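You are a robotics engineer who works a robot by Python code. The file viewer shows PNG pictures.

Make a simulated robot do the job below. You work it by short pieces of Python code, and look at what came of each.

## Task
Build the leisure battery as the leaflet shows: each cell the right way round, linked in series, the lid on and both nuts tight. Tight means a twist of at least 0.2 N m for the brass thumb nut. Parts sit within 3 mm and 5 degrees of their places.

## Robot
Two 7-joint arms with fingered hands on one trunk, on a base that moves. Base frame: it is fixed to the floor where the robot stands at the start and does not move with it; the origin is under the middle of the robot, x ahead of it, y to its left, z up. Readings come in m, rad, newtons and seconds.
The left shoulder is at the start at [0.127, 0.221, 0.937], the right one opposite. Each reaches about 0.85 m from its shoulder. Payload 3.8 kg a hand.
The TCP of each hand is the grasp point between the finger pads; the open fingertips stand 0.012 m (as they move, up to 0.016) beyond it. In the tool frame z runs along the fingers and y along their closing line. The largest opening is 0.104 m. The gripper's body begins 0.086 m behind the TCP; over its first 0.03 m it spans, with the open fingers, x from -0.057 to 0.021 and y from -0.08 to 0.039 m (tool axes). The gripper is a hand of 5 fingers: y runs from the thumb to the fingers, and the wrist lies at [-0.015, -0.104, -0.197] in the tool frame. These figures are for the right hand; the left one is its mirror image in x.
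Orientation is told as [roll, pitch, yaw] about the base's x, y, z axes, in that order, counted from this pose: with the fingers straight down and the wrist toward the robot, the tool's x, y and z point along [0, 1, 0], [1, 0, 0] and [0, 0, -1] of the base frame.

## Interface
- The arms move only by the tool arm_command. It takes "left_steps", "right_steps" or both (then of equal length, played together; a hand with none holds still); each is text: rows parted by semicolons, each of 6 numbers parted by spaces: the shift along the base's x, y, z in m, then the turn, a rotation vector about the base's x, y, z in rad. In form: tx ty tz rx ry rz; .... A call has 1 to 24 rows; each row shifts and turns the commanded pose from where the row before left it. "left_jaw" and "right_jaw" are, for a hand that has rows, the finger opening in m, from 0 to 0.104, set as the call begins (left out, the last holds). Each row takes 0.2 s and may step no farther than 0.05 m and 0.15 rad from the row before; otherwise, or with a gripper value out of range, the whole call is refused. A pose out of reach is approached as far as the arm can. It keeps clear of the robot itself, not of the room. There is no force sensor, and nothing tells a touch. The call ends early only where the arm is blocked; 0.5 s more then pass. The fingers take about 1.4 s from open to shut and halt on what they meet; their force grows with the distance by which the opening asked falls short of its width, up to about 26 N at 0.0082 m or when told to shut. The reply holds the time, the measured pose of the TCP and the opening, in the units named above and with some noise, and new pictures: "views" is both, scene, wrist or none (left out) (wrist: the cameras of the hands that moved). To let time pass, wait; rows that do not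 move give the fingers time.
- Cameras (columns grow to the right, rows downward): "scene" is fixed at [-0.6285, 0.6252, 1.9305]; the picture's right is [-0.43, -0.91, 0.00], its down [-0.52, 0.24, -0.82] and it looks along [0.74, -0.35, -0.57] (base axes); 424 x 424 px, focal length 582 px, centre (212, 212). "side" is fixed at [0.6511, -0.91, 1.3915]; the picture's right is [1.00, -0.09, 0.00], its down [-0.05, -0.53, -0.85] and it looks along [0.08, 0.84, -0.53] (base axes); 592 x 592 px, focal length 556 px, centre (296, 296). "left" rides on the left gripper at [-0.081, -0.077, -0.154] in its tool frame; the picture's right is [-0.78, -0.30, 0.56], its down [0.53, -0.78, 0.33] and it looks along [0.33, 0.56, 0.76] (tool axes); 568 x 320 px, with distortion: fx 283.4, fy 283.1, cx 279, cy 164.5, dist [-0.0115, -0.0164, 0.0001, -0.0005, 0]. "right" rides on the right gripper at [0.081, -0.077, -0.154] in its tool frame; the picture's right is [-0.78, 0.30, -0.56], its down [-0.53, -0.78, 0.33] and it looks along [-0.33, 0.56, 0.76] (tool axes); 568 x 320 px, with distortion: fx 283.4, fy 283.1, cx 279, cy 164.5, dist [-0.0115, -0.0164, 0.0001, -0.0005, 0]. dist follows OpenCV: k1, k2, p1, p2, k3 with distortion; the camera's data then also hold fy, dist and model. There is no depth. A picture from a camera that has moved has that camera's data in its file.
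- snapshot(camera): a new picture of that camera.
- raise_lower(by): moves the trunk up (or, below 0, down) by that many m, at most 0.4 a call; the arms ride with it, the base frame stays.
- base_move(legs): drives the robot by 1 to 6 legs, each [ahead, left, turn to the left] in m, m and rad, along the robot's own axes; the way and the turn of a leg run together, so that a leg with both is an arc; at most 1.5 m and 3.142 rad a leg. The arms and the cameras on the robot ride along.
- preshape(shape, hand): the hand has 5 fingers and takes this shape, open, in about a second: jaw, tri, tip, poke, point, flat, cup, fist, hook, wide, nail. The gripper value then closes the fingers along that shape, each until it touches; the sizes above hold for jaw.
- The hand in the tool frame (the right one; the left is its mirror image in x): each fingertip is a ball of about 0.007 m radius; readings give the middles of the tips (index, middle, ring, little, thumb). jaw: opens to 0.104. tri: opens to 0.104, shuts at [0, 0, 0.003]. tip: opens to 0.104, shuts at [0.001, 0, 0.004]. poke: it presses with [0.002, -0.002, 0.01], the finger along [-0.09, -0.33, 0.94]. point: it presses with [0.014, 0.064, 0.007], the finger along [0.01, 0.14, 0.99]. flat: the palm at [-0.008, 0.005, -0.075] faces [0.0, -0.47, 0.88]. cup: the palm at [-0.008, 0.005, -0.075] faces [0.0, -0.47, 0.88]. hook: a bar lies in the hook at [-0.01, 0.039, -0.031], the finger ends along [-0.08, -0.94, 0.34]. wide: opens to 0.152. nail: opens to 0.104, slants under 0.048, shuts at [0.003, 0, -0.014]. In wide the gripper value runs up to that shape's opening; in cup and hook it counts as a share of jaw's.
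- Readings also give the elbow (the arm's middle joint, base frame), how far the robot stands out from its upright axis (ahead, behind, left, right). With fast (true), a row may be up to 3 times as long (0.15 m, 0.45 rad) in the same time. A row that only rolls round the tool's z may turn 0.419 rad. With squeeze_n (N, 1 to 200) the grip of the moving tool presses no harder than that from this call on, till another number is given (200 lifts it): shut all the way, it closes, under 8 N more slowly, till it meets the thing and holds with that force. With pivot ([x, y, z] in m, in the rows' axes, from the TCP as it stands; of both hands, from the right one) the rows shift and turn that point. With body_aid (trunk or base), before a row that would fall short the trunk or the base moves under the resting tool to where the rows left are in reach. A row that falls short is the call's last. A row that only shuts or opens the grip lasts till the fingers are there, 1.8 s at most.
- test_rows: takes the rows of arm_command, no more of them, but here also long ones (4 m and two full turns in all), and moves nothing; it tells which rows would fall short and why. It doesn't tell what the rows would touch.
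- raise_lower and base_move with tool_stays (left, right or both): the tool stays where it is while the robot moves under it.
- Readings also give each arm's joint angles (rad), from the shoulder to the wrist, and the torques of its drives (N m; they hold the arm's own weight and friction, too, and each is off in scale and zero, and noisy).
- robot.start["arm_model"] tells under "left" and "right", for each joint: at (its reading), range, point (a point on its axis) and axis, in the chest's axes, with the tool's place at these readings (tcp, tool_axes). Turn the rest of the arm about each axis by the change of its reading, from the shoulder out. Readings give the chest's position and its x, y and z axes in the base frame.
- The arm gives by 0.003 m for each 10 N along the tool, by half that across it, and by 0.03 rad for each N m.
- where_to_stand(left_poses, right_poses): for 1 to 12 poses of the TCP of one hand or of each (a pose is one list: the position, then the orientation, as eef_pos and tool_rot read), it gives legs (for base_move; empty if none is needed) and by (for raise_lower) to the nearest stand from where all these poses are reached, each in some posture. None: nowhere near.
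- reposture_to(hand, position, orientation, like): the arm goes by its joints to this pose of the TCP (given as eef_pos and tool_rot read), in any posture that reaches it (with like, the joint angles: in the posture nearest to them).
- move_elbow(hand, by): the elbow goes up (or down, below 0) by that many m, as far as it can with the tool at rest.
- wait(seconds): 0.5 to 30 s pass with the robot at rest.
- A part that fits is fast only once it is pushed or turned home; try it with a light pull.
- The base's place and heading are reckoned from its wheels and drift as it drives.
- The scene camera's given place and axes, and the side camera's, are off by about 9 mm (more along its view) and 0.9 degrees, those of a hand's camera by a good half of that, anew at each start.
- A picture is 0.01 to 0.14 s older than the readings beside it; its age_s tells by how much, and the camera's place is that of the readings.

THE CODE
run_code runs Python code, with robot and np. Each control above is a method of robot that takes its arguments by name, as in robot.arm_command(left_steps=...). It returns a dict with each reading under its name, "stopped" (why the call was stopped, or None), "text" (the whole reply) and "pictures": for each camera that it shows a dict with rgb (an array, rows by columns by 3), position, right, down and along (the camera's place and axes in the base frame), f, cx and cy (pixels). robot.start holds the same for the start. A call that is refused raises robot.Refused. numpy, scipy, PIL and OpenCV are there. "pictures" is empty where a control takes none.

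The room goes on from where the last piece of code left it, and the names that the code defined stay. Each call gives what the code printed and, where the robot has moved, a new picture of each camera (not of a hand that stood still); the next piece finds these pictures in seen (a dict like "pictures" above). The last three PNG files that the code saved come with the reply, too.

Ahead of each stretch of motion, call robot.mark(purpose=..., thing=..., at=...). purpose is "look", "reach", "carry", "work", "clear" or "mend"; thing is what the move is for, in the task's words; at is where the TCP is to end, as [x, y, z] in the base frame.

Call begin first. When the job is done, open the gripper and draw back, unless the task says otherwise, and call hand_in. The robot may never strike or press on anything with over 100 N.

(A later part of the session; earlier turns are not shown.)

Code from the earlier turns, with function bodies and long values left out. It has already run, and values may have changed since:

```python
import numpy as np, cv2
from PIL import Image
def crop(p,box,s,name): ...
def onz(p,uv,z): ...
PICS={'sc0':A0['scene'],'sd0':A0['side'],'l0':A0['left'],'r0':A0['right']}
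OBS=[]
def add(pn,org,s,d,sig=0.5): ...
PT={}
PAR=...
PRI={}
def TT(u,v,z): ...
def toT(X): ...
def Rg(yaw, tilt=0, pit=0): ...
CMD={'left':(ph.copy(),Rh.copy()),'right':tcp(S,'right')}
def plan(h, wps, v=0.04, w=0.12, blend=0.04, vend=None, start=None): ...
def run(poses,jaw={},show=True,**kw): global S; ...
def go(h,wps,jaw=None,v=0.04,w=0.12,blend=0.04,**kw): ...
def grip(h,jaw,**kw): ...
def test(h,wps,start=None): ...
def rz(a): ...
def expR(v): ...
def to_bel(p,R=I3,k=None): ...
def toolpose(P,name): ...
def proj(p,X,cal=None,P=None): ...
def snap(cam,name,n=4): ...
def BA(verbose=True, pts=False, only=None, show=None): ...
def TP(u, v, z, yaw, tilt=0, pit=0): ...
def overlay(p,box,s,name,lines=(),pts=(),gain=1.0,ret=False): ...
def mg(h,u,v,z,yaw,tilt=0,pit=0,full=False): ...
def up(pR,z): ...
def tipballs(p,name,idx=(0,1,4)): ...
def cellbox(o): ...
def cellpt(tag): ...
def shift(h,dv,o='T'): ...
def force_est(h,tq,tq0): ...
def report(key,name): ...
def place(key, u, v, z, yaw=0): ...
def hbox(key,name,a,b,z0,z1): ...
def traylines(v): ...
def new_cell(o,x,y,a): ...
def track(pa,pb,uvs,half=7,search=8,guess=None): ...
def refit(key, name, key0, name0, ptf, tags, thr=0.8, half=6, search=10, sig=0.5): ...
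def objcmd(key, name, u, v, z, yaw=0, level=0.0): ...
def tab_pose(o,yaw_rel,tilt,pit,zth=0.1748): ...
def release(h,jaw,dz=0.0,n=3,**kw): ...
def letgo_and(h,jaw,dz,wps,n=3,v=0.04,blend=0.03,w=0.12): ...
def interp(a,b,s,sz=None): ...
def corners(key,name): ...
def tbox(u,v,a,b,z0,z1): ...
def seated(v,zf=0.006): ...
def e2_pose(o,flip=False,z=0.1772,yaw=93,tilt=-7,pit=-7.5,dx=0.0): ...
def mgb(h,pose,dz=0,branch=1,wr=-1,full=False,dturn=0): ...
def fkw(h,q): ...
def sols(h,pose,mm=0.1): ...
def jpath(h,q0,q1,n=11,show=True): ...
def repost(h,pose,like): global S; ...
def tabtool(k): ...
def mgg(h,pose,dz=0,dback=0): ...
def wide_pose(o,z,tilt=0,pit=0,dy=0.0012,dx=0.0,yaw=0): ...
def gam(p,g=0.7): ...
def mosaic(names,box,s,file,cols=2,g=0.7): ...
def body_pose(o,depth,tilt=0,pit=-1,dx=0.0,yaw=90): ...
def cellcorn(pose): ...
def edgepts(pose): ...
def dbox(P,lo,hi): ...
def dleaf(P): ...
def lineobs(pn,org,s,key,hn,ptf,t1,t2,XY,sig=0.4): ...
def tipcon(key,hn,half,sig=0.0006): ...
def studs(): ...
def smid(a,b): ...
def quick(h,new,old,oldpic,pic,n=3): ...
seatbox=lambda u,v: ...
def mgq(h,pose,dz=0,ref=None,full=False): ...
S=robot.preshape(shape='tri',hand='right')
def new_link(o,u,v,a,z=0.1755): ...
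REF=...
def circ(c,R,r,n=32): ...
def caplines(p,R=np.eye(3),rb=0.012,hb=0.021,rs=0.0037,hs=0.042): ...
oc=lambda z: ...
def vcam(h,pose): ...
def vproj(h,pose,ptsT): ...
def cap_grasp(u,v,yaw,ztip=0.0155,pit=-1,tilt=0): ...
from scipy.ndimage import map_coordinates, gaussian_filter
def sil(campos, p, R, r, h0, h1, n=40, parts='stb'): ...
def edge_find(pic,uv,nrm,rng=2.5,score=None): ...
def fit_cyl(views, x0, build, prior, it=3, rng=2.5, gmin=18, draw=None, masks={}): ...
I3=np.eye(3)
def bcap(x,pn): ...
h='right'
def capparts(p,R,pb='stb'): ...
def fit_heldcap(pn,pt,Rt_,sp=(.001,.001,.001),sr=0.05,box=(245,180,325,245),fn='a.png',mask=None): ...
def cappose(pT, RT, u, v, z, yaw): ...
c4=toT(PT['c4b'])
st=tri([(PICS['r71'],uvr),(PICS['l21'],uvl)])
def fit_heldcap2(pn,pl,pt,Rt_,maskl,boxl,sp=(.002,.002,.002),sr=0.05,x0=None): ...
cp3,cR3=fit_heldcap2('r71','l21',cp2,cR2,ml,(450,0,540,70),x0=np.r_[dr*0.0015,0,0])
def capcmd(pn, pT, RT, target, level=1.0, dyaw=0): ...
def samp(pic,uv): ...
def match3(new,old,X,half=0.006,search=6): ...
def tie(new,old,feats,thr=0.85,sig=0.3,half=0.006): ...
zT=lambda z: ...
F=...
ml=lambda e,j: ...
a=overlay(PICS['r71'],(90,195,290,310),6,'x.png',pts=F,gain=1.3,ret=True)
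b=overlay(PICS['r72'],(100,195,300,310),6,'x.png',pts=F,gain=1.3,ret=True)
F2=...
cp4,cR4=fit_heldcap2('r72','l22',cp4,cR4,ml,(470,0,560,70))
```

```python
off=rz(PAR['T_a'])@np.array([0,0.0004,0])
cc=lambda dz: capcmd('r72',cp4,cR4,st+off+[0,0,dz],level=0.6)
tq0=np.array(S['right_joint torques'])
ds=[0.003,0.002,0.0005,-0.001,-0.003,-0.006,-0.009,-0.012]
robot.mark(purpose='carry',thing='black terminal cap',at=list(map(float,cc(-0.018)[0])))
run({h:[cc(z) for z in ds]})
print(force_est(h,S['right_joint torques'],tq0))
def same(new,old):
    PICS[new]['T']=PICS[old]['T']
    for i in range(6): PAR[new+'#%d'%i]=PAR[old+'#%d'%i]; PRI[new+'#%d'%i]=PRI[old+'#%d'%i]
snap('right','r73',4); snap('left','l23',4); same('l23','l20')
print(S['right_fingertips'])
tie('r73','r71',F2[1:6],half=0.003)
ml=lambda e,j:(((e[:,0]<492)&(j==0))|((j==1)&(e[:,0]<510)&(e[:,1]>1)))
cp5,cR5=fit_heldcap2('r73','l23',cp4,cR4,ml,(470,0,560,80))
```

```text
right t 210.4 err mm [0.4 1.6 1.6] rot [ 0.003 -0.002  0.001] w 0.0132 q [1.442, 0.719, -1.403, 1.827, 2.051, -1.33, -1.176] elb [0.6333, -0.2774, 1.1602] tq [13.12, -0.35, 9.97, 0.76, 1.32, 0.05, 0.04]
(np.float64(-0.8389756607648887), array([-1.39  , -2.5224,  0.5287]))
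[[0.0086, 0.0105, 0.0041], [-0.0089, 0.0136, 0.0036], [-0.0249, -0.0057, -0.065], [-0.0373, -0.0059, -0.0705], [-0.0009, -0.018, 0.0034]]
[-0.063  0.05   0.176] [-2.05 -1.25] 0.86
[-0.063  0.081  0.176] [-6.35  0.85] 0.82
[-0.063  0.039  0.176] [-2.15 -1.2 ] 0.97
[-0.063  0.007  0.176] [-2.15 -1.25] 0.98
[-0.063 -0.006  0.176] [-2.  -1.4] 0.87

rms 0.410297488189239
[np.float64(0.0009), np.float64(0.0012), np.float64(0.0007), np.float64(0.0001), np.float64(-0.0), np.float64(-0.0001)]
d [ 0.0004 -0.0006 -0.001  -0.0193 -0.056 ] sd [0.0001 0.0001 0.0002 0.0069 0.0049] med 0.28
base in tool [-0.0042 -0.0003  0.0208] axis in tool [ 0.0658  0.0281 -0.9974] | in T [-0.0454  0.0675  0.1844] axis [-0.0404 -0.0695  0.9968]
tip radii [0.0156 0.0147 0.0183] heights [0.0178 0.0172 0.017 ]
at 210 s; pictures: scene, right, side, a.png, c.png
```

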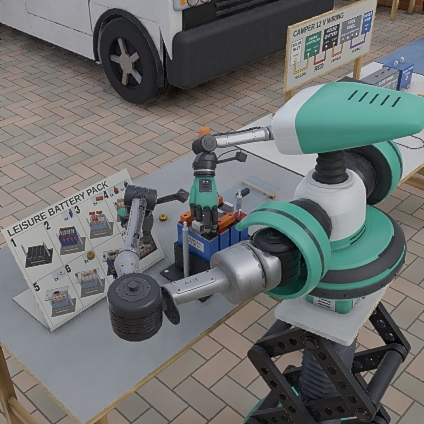

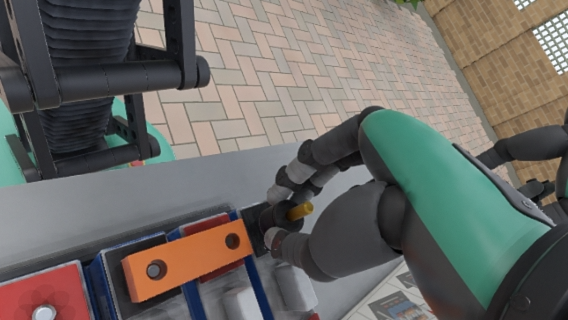

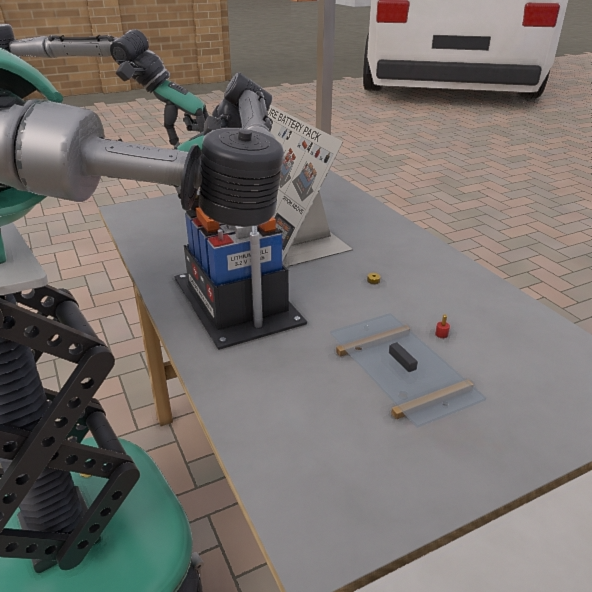

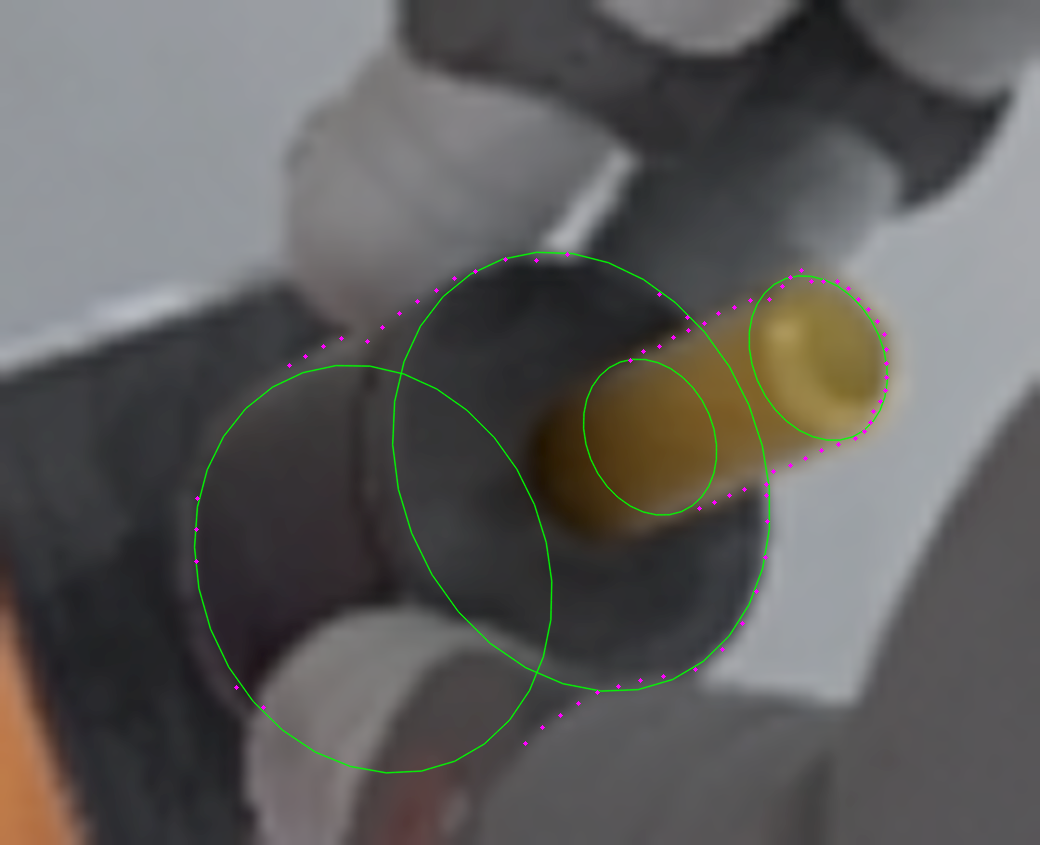

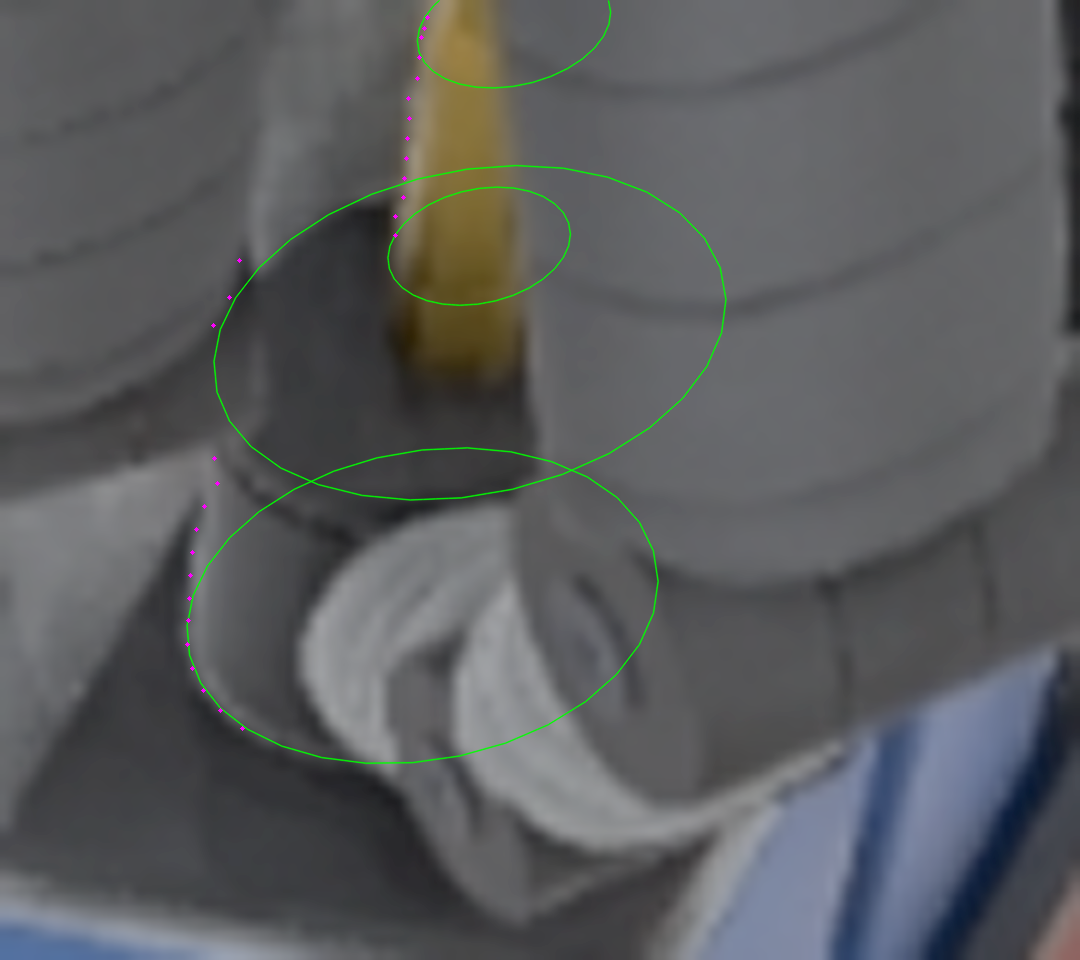

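```python
off=rz(PAR['T_a'])@np.array([0.0007,0.0014,0])
ds=[-0.014,-0.0165,-0.019,-0.021,-0.0225]
robot.mark(purpose='work',thing='black terminal cap: press home',at=list(map(float,cc(-0.0225)[0])))
run({h:[cc(z) for z in ds]})
print(force_est(h,S['right_joint torques'],tq0))
snap('right','r74',4); snap('left','l24',4); same('l24','l20')
print(S['right_fingertips'])
tie('r74','r71',F2[3:6],half=0.003)
cp6,cR6=fit_heldcap2('r74','l24',cp5,cR5,ml,(470,5,560,85))
```

```text
right t 211.7 err mm [0.4 1.6 1.9] rot [ 0.005 -0.003  0.001] w 0.0131 q [1.424, 0.714, -1.408, 1.819, 2.037, -1.321, -1.189] elb [0.6373, -0.2783, 1.1557] tq [10.99, -0.26, 7.74, 0.11, 0.17, 0.18, -0.11]
(np.float64(-7.260095634850197), array([-0.759 , -0.6213, -6.8381]))
[[0.0086, 0.0105, 0.0041], [-0.0089, 0.0135, 0.0034], [-0.0249, -0.0057, -0.065], [-0.0373, -0.0059, -0.0705], [-0.0013, -0.0175, 0.0036]]
[-0.063  0.039  0.176] [-3.  -0.3] 0.91
[-0.063  0.007  0.176] [-2.5  -0.35] 0.97
[-0.063 -0.006  0.176] [-2.1  -0.65] 0.86

res r74 f_r74_0 [ 0.6605 -0.0387]
rms 1.0568055896647301
[np.float64(0.0005), np.float64(0.001), np.float64(0.0014), np.float64(0.0001), np.float64(0.0), np.float64(0.0001)]
d [-0.0006  0.0005 -0.0004  0.0208  0.067 ] sd [0.0001 0.0001 0.0001 0.0069 0.0043] med 0.2
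base in tool [-0.0037 -0.0002  0.0204] axis in tool [-0.0011  0.0489 -0.9988] | in T [-0.0456  0.068   0.1757] axis [-0.0085 -0.0086  0.9999]
tip radii [0.0158 0.0139 0.0183] heights [0.0168 0.0176 0.0159]
at 212 s; pictures: scene, right, side, a.png, c.png
```

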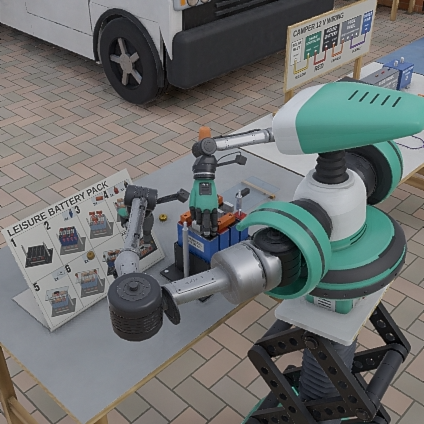

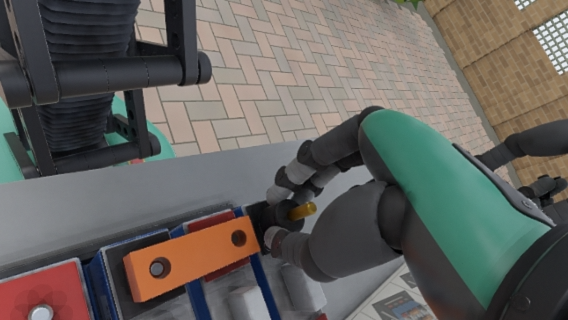

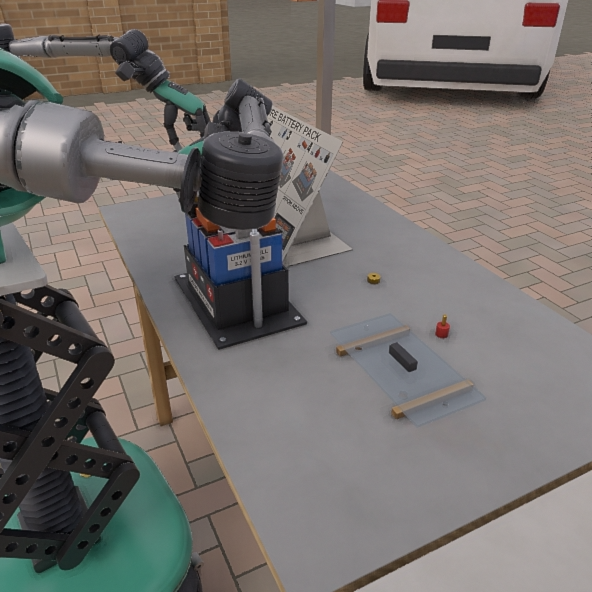

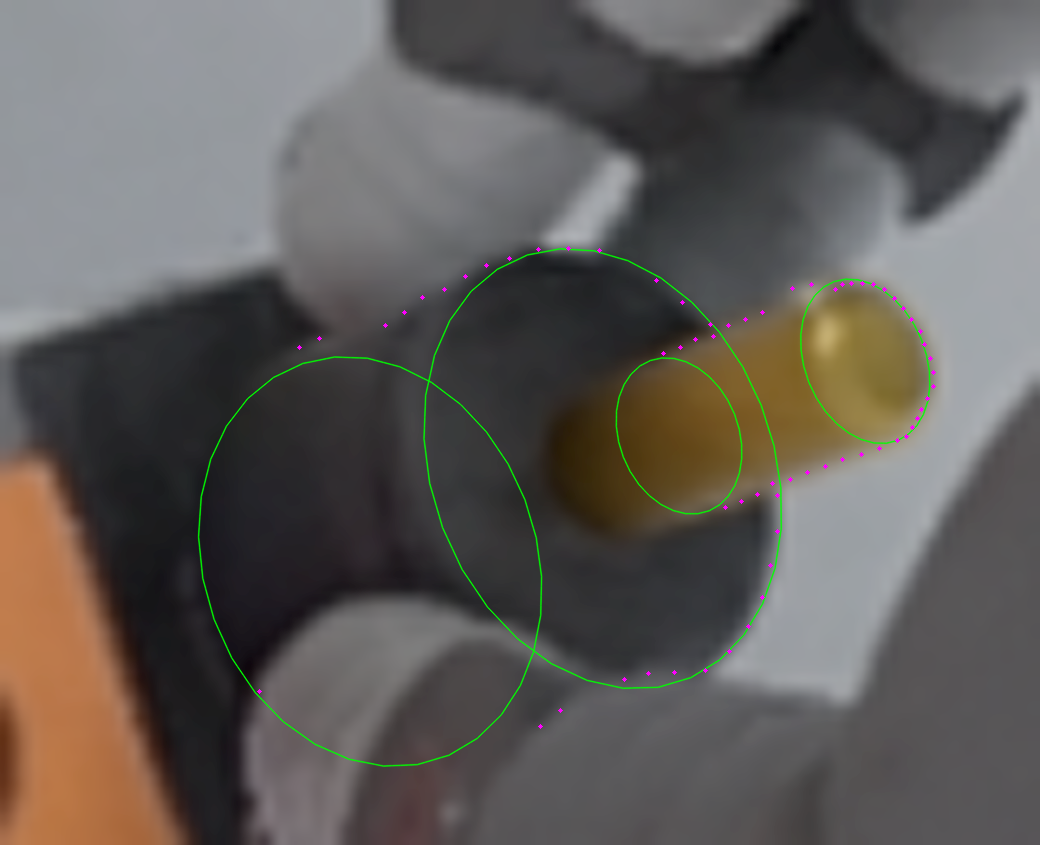

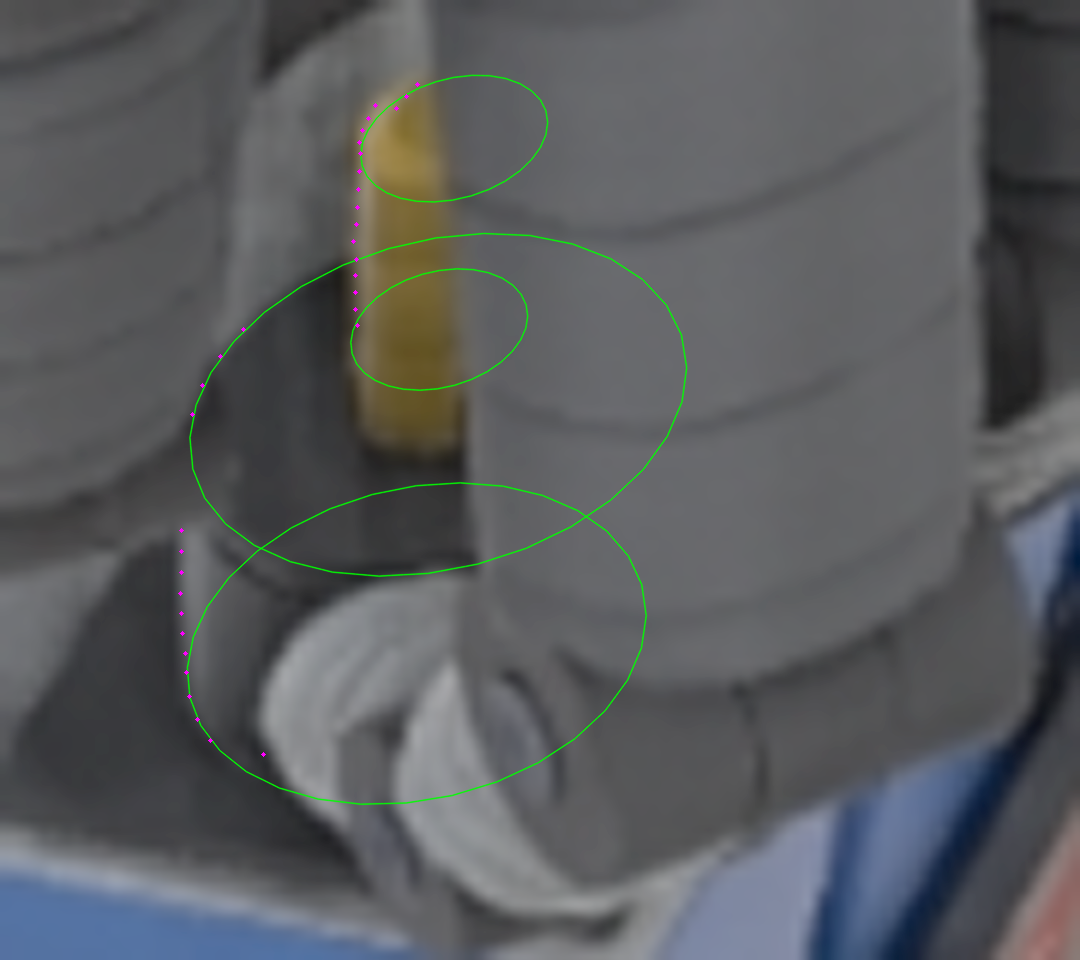

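```python
c=CMD[h]; cR_=toT(PT['capR'])
wp=[(c[0]+[0,0,0.055],c[1]),TP(-0.01,-0.02,0.275,115),TP(0.12,-0.18,0.25,55),TP(0.27,-0.27,0.13,10),cap_grasp(cR_[0],cR_[1],5,ztip=0.065,pit=-2)]
print([mgq(h,w) for w in wp]); test(h,wp)
P=[c,c]+plan(h,wp,v=0.045,w=0.14,blend=0.03); print(len(P))
print(np.round([toT(p[0]) for p in P],3))
```

```text
[0.67, 0.6, 0.72, 1.17, 0.94]
every row is in reach
right fingertips at the last pose, as now bent (base frame): [[0.992, -0.091, 0.846], [1.002, -0.106, 0.846], [0.991, -0.129, 0.914], [0.996, -0.14, 0.919], [0.972, -0.112, 0.846]]
23
[[-0.051  0.066  0.192]
 [-0.051  0.066  0.192]
 [-0.051  0.066  0.206]
 [-0.05   0.064  0.233]
 [-0.04   0.043  0.255]
 [-0.025  0.011  0.266]
 [-0.009 -0.018  0.273]
 [ 0.007 -0.04   0.272]
 [ 0.024 -0.061  0.268]
 [ 0.041 -0.081  0.265]
 [ 0.058 -0.102  0.262]
 [ 0.075 -0.123  0.259]
 [ 0.092 -0.143  0.255]
 [ 0.108 -0.164  0.252]
 [ 0.129 -0.183  0.242]
 [ 0.155 -0.198  0.222]
 [ 0.18  -0.214  0.201]
 [ 0.206 -0.229  0.18 ]
 [ 0.232 -0.245  0.16 ]
 [ 0.258 -0.26   0.139]
 [ 0.279 -0.27   0.107]
 [ 0.29  -0.273  0.081]
 [ 0.296 -0.275  0.069]]
at 212 s; pictures: scene, side
```

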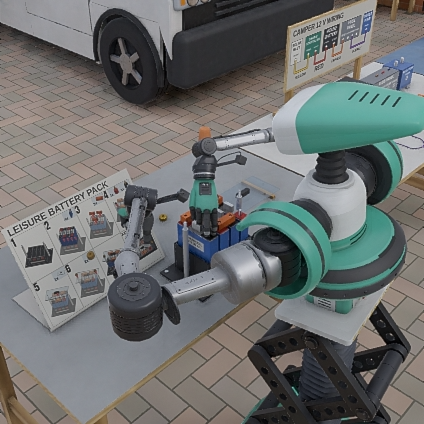

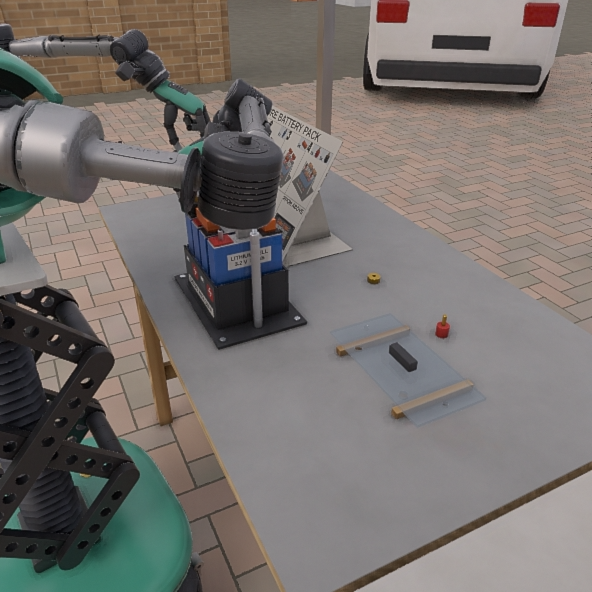

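```python
robot.mark(purpose='reach',thing='red terminal cap (after letting go of the black one)',at=list(map(float,wp[-1][0])))
run({h:P},{h:0.034})
snap('right','r75',4); snap('left','l25',4); same('l25','l20'); snap('side','sd75',4)
cr=TT(cR_[0],cR_[1],0)
uv=proj(PICS['r75'],cr+[0,0,0.02]); bx=(int(uv[0])-35,int(uv[1])-30,int(uv[0])+35,int(uv[1])+30)
x,sd,md=fit_cyl(['r75'],cr,lambda x,n:capparts(np.array(x),I3),[.003,.003,.0005],rng=4,draw={'r75':(bx,13,'a.png')}); cr=x; print(toT(cr),sd,md)
x,sd,md=fit_cyl(['l25'],np.r_[st-[0,0,0.0175],0,0],lambda x,n:capparts(np.array(x[:3]),expR(np.r_[x[3:5],0])),[.001,.001,.002,.03,.03],rng=3,draw={'l25':((470,0,560,85),12,'b.png')}); print(toT(x[:3]),x[3:],sd,md)
crop(gam(PICS['sd75'],0.7),(170,160,310,280),8,'c.png')
```

```text
right t 217.8 err mm [1.4 0.8 0.5] rot [-0.003  0.004  0.004] w 0.0335 q [1.321, 0.873, -1.506, 0.955, 1.344, -0.627, 0.244] elb [0.6244, -0.3215, 1.1371] tq [16.14, 1.83, 8.82, -0.32, -0.13, 0.97, 0.02]
[ 0.2989 -0.2773  0.0003] [0.0003 0.0001 0.0005] 0.11337641203183624
[-0.0479  0.0733  0.1841] [-0.0213 -0.0192] [0.0004 0.0005 0.0008 0.0057 0.0059] 0.19765634598985862
at 218 s; pictures: scene, right, side, a.png, b.png, c.png
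```

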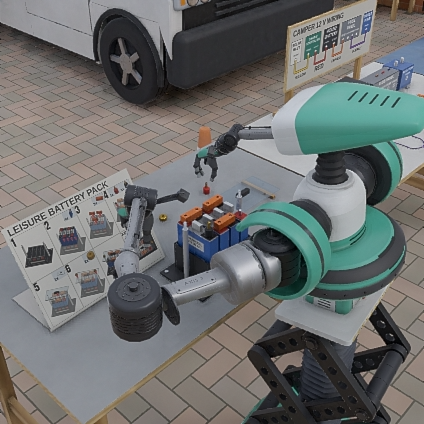

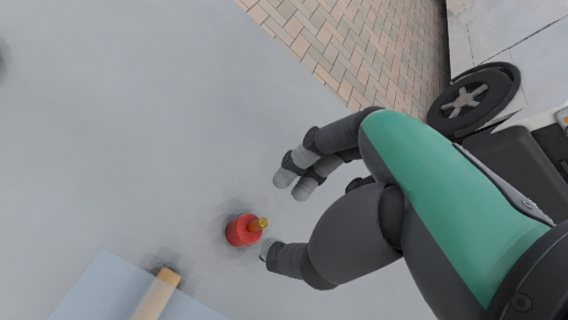

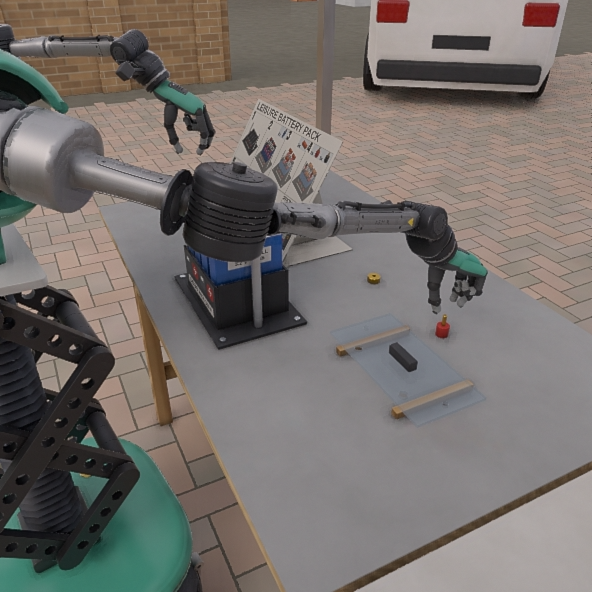

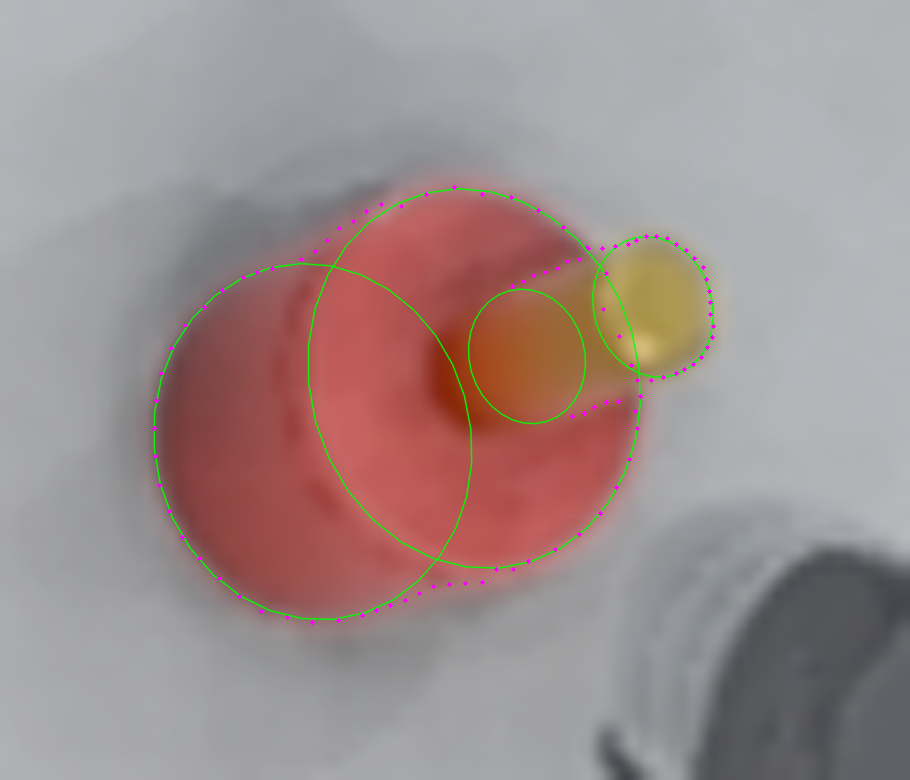

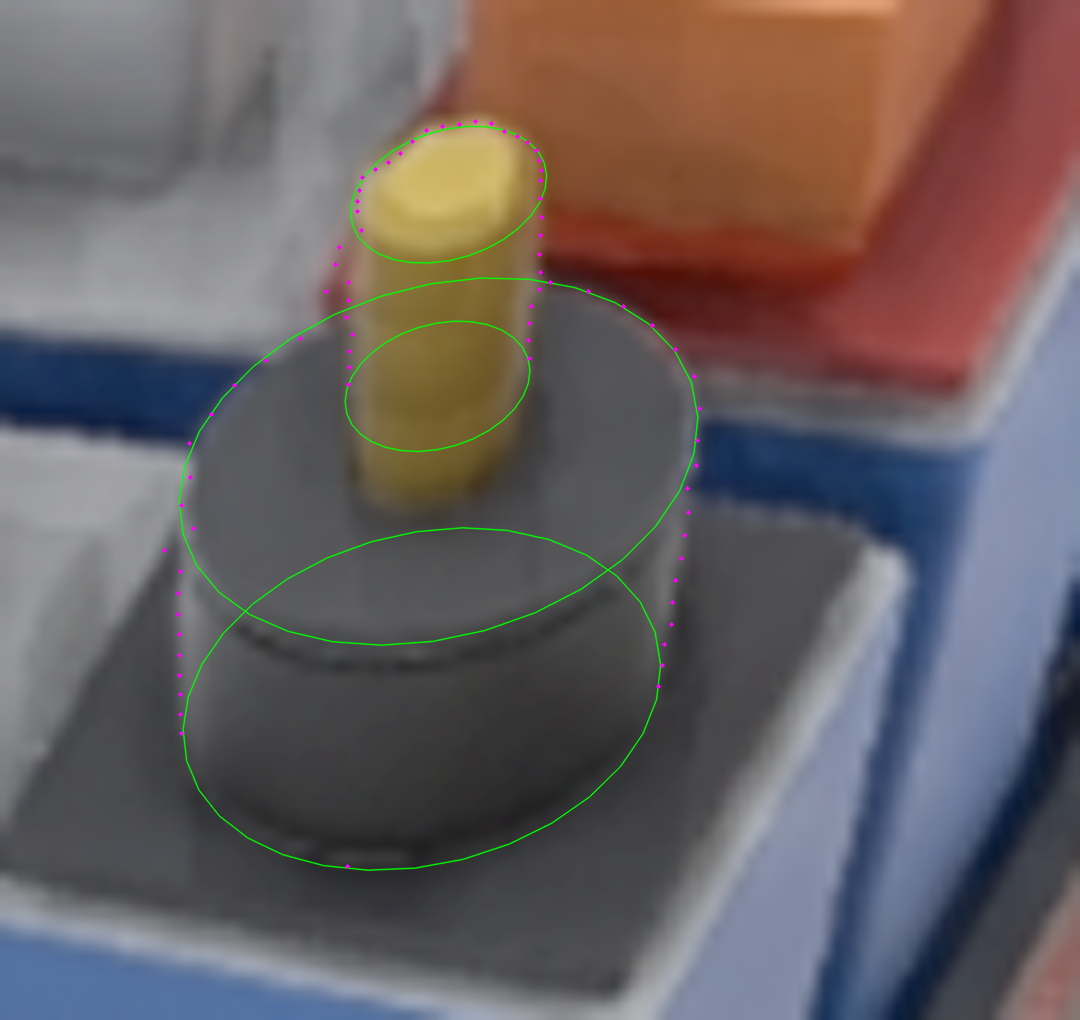

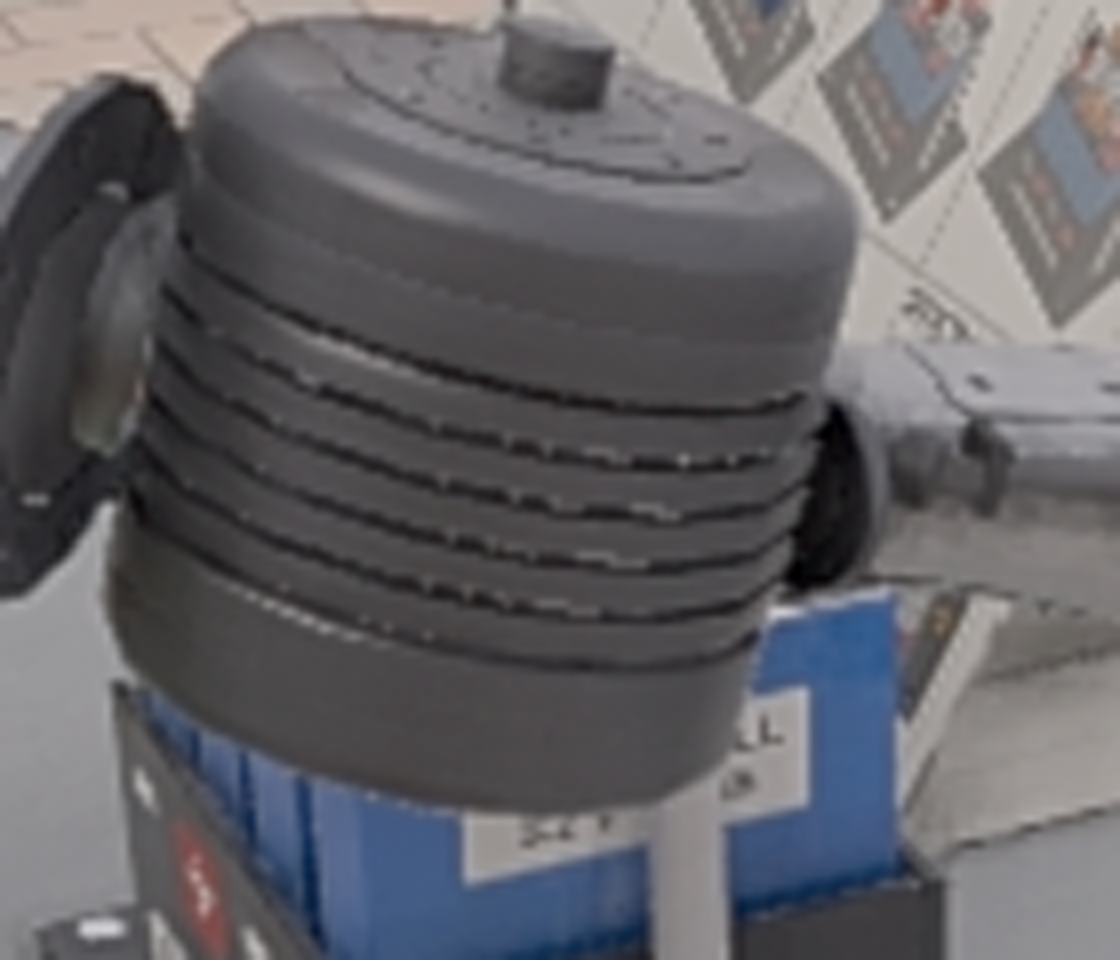

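```python
def toolcmd(pn,p_true,R_true):
    # commanded pose that puts the tool at this true pose, carrying over the tracking offset of picture pn
    t,Rt=toolpose(PAR,pn); c=PICS[pn]['cmd']; tb,Rb=to_bel(t,Rt); pb,Rn=to_bel(p_true,R_true)
    return pb+(c[0]-tb),Rn@Rb.T@c[1]
R=rz(PAR['T_a'])@Rg(5,0,-2)
gR=toolcmd('r75',cr+[0,0,0.0150]-R@np.array([-0.0008,0.0003,0.0035]),R)
test(h,[gR])
robot.mark(purpose='reach',thing='red terminal cap',at=list(map(float,gR[0])))
go(h,[gR],jaw=0.038,v=0.015)
snap('right','r76',4)
t,Rt=toolpose(PAR,'r76')
x,sd,md=fit_cyl(['r76'],cr,lambda x,n:capparts(np.array(x),I3),[.002,.002,.0005],rng=3,draw={'r76':((245,180,325,245),13,'a.png')}); print(toT(x),sd,md)
cp0=Rt.T@(x-t); cR0=Rt.T; print(cp0,S['right_fingertips'])
```

```text
every row is in reach
right fingertips at the last pose, as now bent (base frame): [[1.003, -0.083, 0.795], [1.011, -0.099, 0.795], [0.988, -0.129, 0.854], [0.992, -0.139, 0.86], [0.963, -0.113, 0.794]]
right t 219.3 err mm [ 0.7  0.2 -0. ] rot [-0.003  0.003 -0.   ] w 0.0366 q [1.239, 0.792, -1.529, 0.831, 1.388, -0.513, 0.208] elb [0.6219, -0.3047, 1.1155] tq [16.7, 2.59, 8.0, -0.78, -0.1, 0.97, 0.02]
[ 0.2992 -0.2774 -0.0002] [0.0003 0.0001 0.0004] 0.29368083614594925
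[-0.002   0.0021  0.0182] [[0.0082, 0.0259, 0.0044], [-0.0088, 0.0255, 0.0044], [-0.025, -0.0063, -0.0557], [-0.0362, -0.0081, -0.0616], [0.0006, -0.0273, 0.0027]]
at 219 s; pictures: scene, right, side, a.png
```

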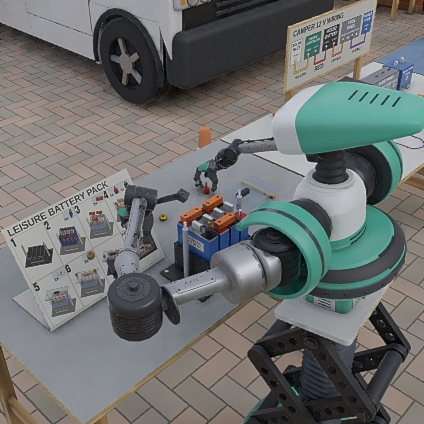

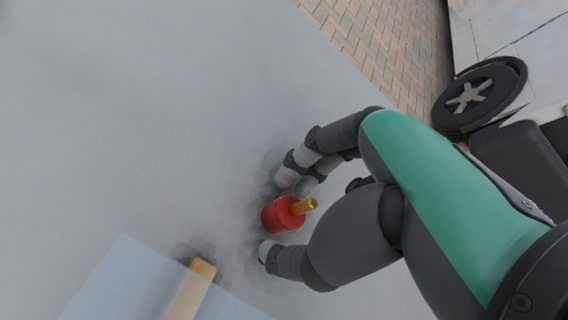

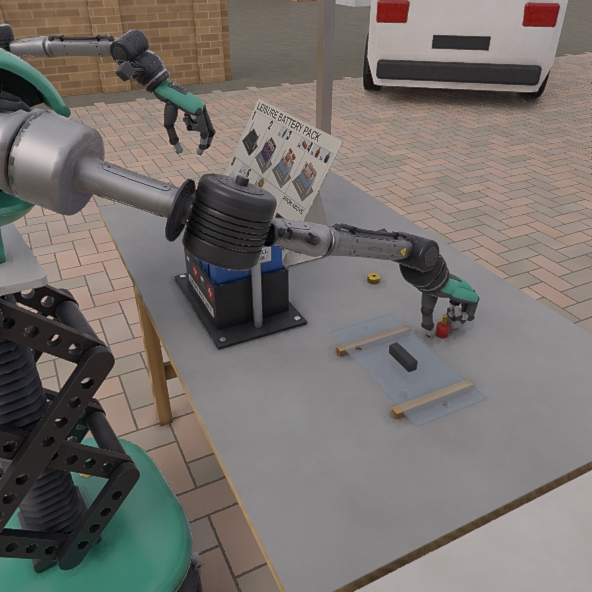

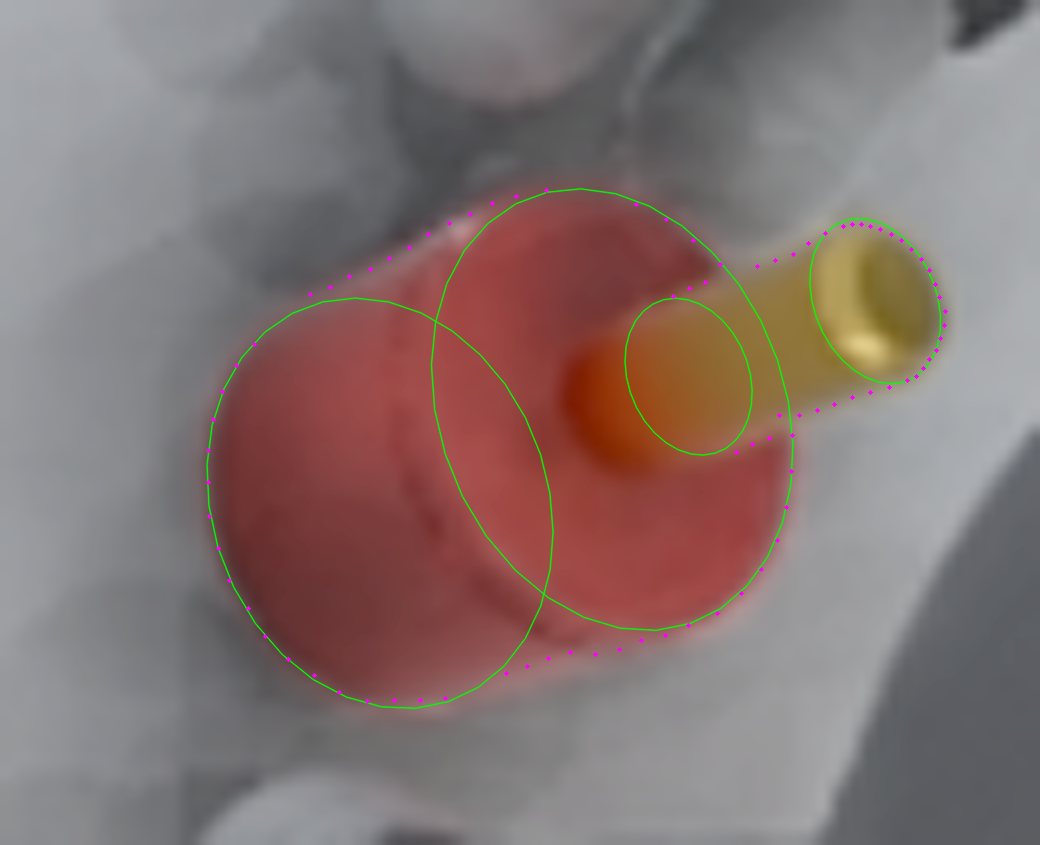

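```python
grip(h,0.0,squeeze_n=14)
snap('right','r77',4); print(S['right_fingertips'])
cp1,cR1=fit_heldcap('r77',cp0+[0,-0.0015,0],cR0,sp=(.0015,.0015,.0004))
c=CMD[h]
wp=[(c[0]+[0,0,0.07],c[1]),TP(0.17,-0.22,0.2,45),TP(0.03,-0.14,0.275,105),TP(-0.04,-0.075,0.268,143),cappose(cp1,cR1,c4[0],c4[1],0.213,147)]
print([mgq(h,w) for w in wp]); test(h,wp)
P=plan(h,wp,v=0.045,w=0.14,blend=0.03); print(len(P)); print(np.round([toT(p[0]) for p in P],3))
```

```text
right t 220.7 err mm [0.9 0.1 0.2] rot [-0.004  0.001 -0.002] w 0.0163 q [1.241, 0.792, -1.529, 0.833, 1.386, -0.513, 0.211] elb [0.6219, -0.3047, 1.1155] tq [16.6, 2.56, 8.0, -0.6, 0.02, 0.87, -0.04]
[[0.0087, 0.0108, 0.0034], [-0.0081, 0.0161, 0.004], [-0.0246, -0.007, -0.0573], [-0.0353, -0.0075, -0.0634], [-0.0002, -0.0168, 0.0032]]
d [-0.001  -0.0004  0.0002  0.03    0.038 ] sd [0.0003 0.0003 0.0005 0.0058 0.0058] med 0.15
base in tool [-0.0023 -0.0003  0.0184] axis in tool [-0.0363  0.0648 -0.9972] | in T [ 0.2973 -0.2778  0.    ] axis [ 0.0314 -0.0351  0.9989]
tip radii [0.0154 0.0163 0.0177] heights [0.0152 0.0156 0.014 ]
[0.99, 0.92, 0.63, 0.5, 0.51]
every row is in reach
right fingertips at the last pose, as now bent (base frame): [[0.578, -0.042, 1.008], [0.577, -0.023, 1.009], [0.606, -0.015, 1.07], [0.61, -0.005, 1.077], [0.607, -0.038, 1.008]]
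22
[[ 0.295 -0.273  0.032]
 [ 0.295 -0.273  0.061]
 [ 0.285 -0.268  0.096]
 [ 0.261 -0.258  0.119]
 [ 0.236 -0.247  0.141]
 [ 0.211 -0.236  0.163]
 [ 0.186 -0.225  0.185]
 [ 0.164 -0.214  0.202]
 [ 0.145 -0.203  0.213]
 [ 0.127 -0.193  0.223]
 [ 0.108 -0.182  0.233]
 [ 0.09  -0.172  0.243]
 [ 0.071 -0.161  0.252]
 [ 0.053 -0.151  0.262]
 [ 0.035 -0.14   0.272]
 [ 0.019 -0.128  0.274]
 [ 0.004 -0.114  0.273]
 [-0.01  -0.101  0.271]
 [-0.025 -0.087  0.27 ]
 [-0.038 -0.075  0.264]
 [-0.045 -0.068  0.245]
 [-0.047 -0.066  0.231]]
at 221 s; pictures: scene, right, side, a.png
```

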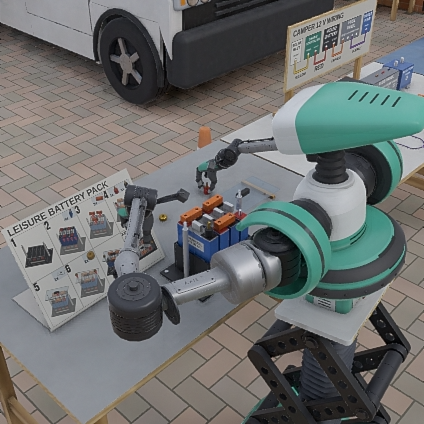

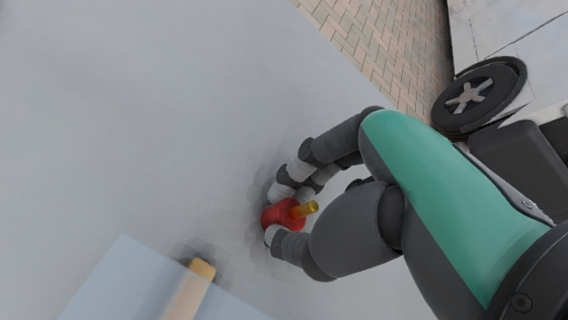

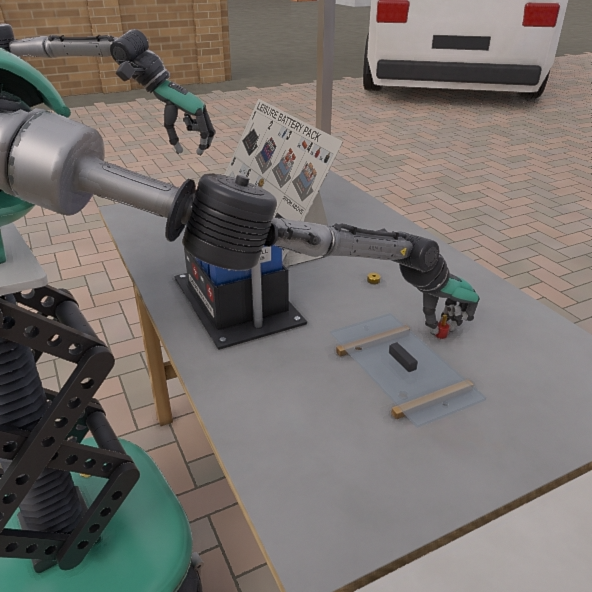

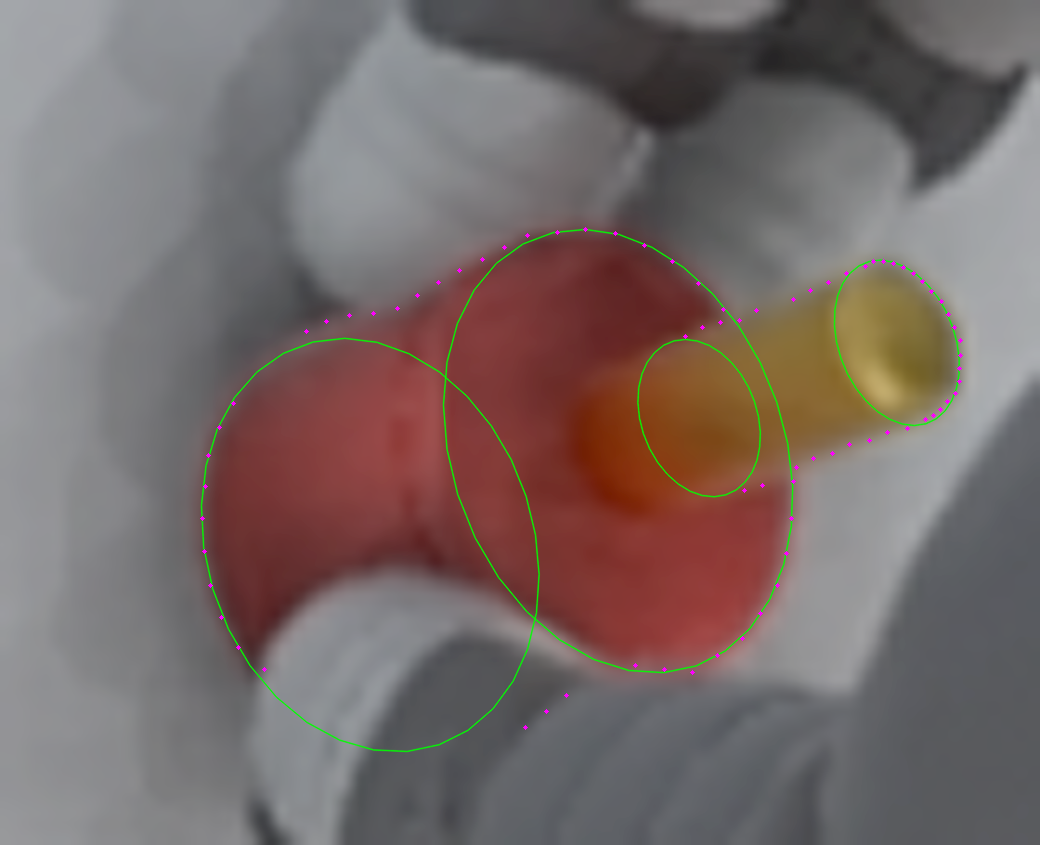

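```python
snap('side','sd77',4)
t,Rt=toolpose(PAR,'r77')
G=[[t+Rt@[0,y,z] for z in(0.02,-0.1)] for y in np.arange(-0.08,0.081,0.02)]+[[t+Rt@[0,y,z] for y in(-0.08,0.08)] for z in np.arange(-0.1,0.021,0.02)]
overlay(PICS['sd77'],(395,260,495,350),10,'a.png',lines=G,pts=[t+Rt@[0.007,-0.0636,-0.024]],gain=1.3)
```

```text
at 221 s; pictures: a.png
```

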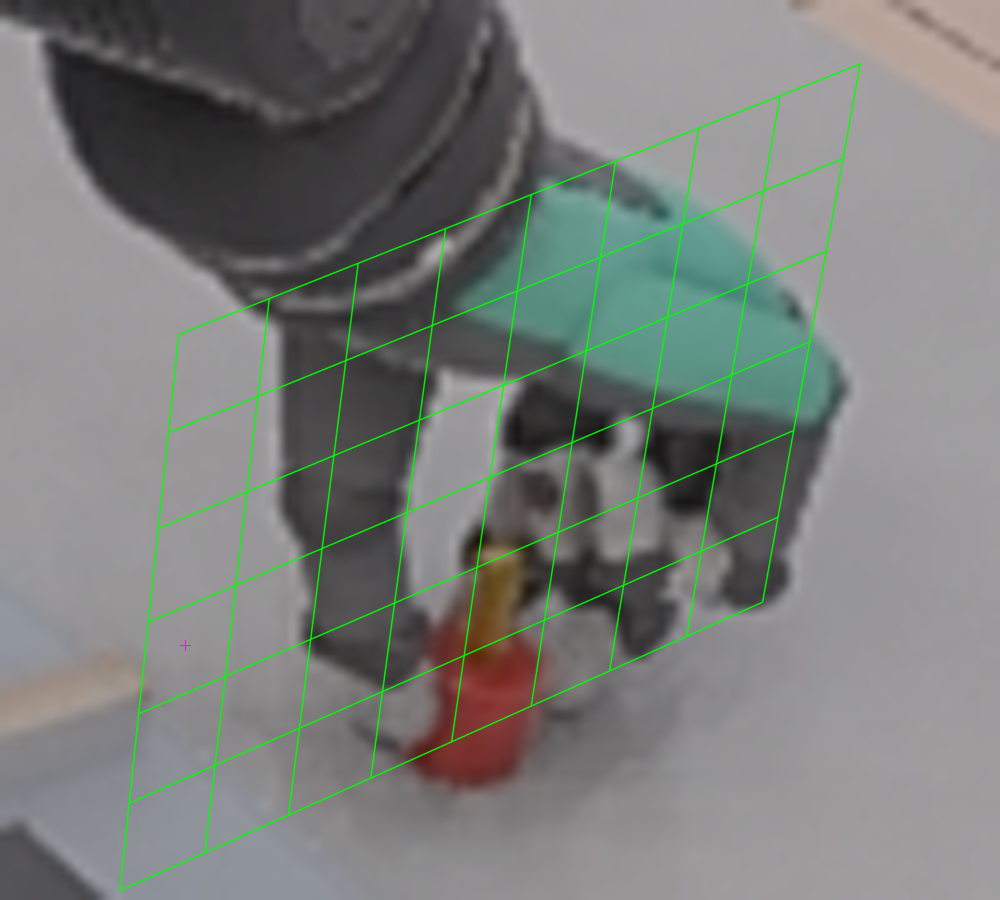

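```python
wp=[(c[0]+[0,0,0.07],c[1]),TP(0.17,-0.22,0.2,45),TP(0.03,-0.14,0.275,103),TP(-0.04,-0.075,0.268,139),cappose(cp1,cR1,c4[0]-0.003,c4[1]-0.001,0.213,142)]
test(h,wp)
robot.mark(purpose='carry',thing='red terminal cap',at=list(map(float,wp[-1][0])))
go(h,wp,v=0.045,w=0.14,blend=0.03)
snap('right','r78',4); snap('side','sd78',4); snap('scene','sc78',4); print(S['right_fingertips'])
cp2,cR2=fit_heldcap('r78',cp1,cR1)
overlay(PICS['r78'],(120,130,380,320),5,'b.png',pts=REF,gain=1.3)
t,Rt=toolpose(PAR,'r78'); pw,Rw=t+Rt@cp2,Rt@cR2
overlay(PICS['sd78'],(180,190,290,280),10,'c.png',pts=REF,lines=[circ(pw,Rw,0.0115)],gain=1.3)
```

```text
every row is in reach
right fingertips at the last pose, as now bent (base frame): [[0.575, -0.043, 1.008], [0.575, -0.024, 1.009], [0.605, -0.019, 1.07], [0.61, -0.009, 1.077], [0.604, -0.042, 1.008]]
right t 225.6 err mm [-1.8  2.  -0.5] rot [-0.001 -0.001  0.004] w 0.0134 q [1.438, 1.075, -1.321, 1.936, 2.199, -1.555, -1.47] elb [0.6083, -0.376, 1.1753] tq [11.79, 0.53, 9.98, -0.35, 1.39, 0.12, -0.04]
[[0.0087, 0.0108, 0.0034], [-0.0083, 0.0147, 0.0041], [-0.0256, -0.004, -0.0642], [-0.0368, -0.005, -0.0707], [0.0007, -0.0147, 0.0038]]
d [ 0.0006 -0.0005 -0.0005 -0.0027 -0.0175] sd [0.0004 0.0004 0.0007 0.0098 0.0092] med 0.27
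base in tool [-0.002  -0.0008  0.0179] axis in tool [-0.0188  0.0621 -0.9979] | in T [-0.0481 -0.065   0.2143] axis [-0.0094 -0.0157  0.9998]
tip radii [0.0153 0.0158 0.0151] heights [0.0149 0.0148 0.0131]
at 226 s; pictures: scene, right, side, a.png, b.png, c.png
```

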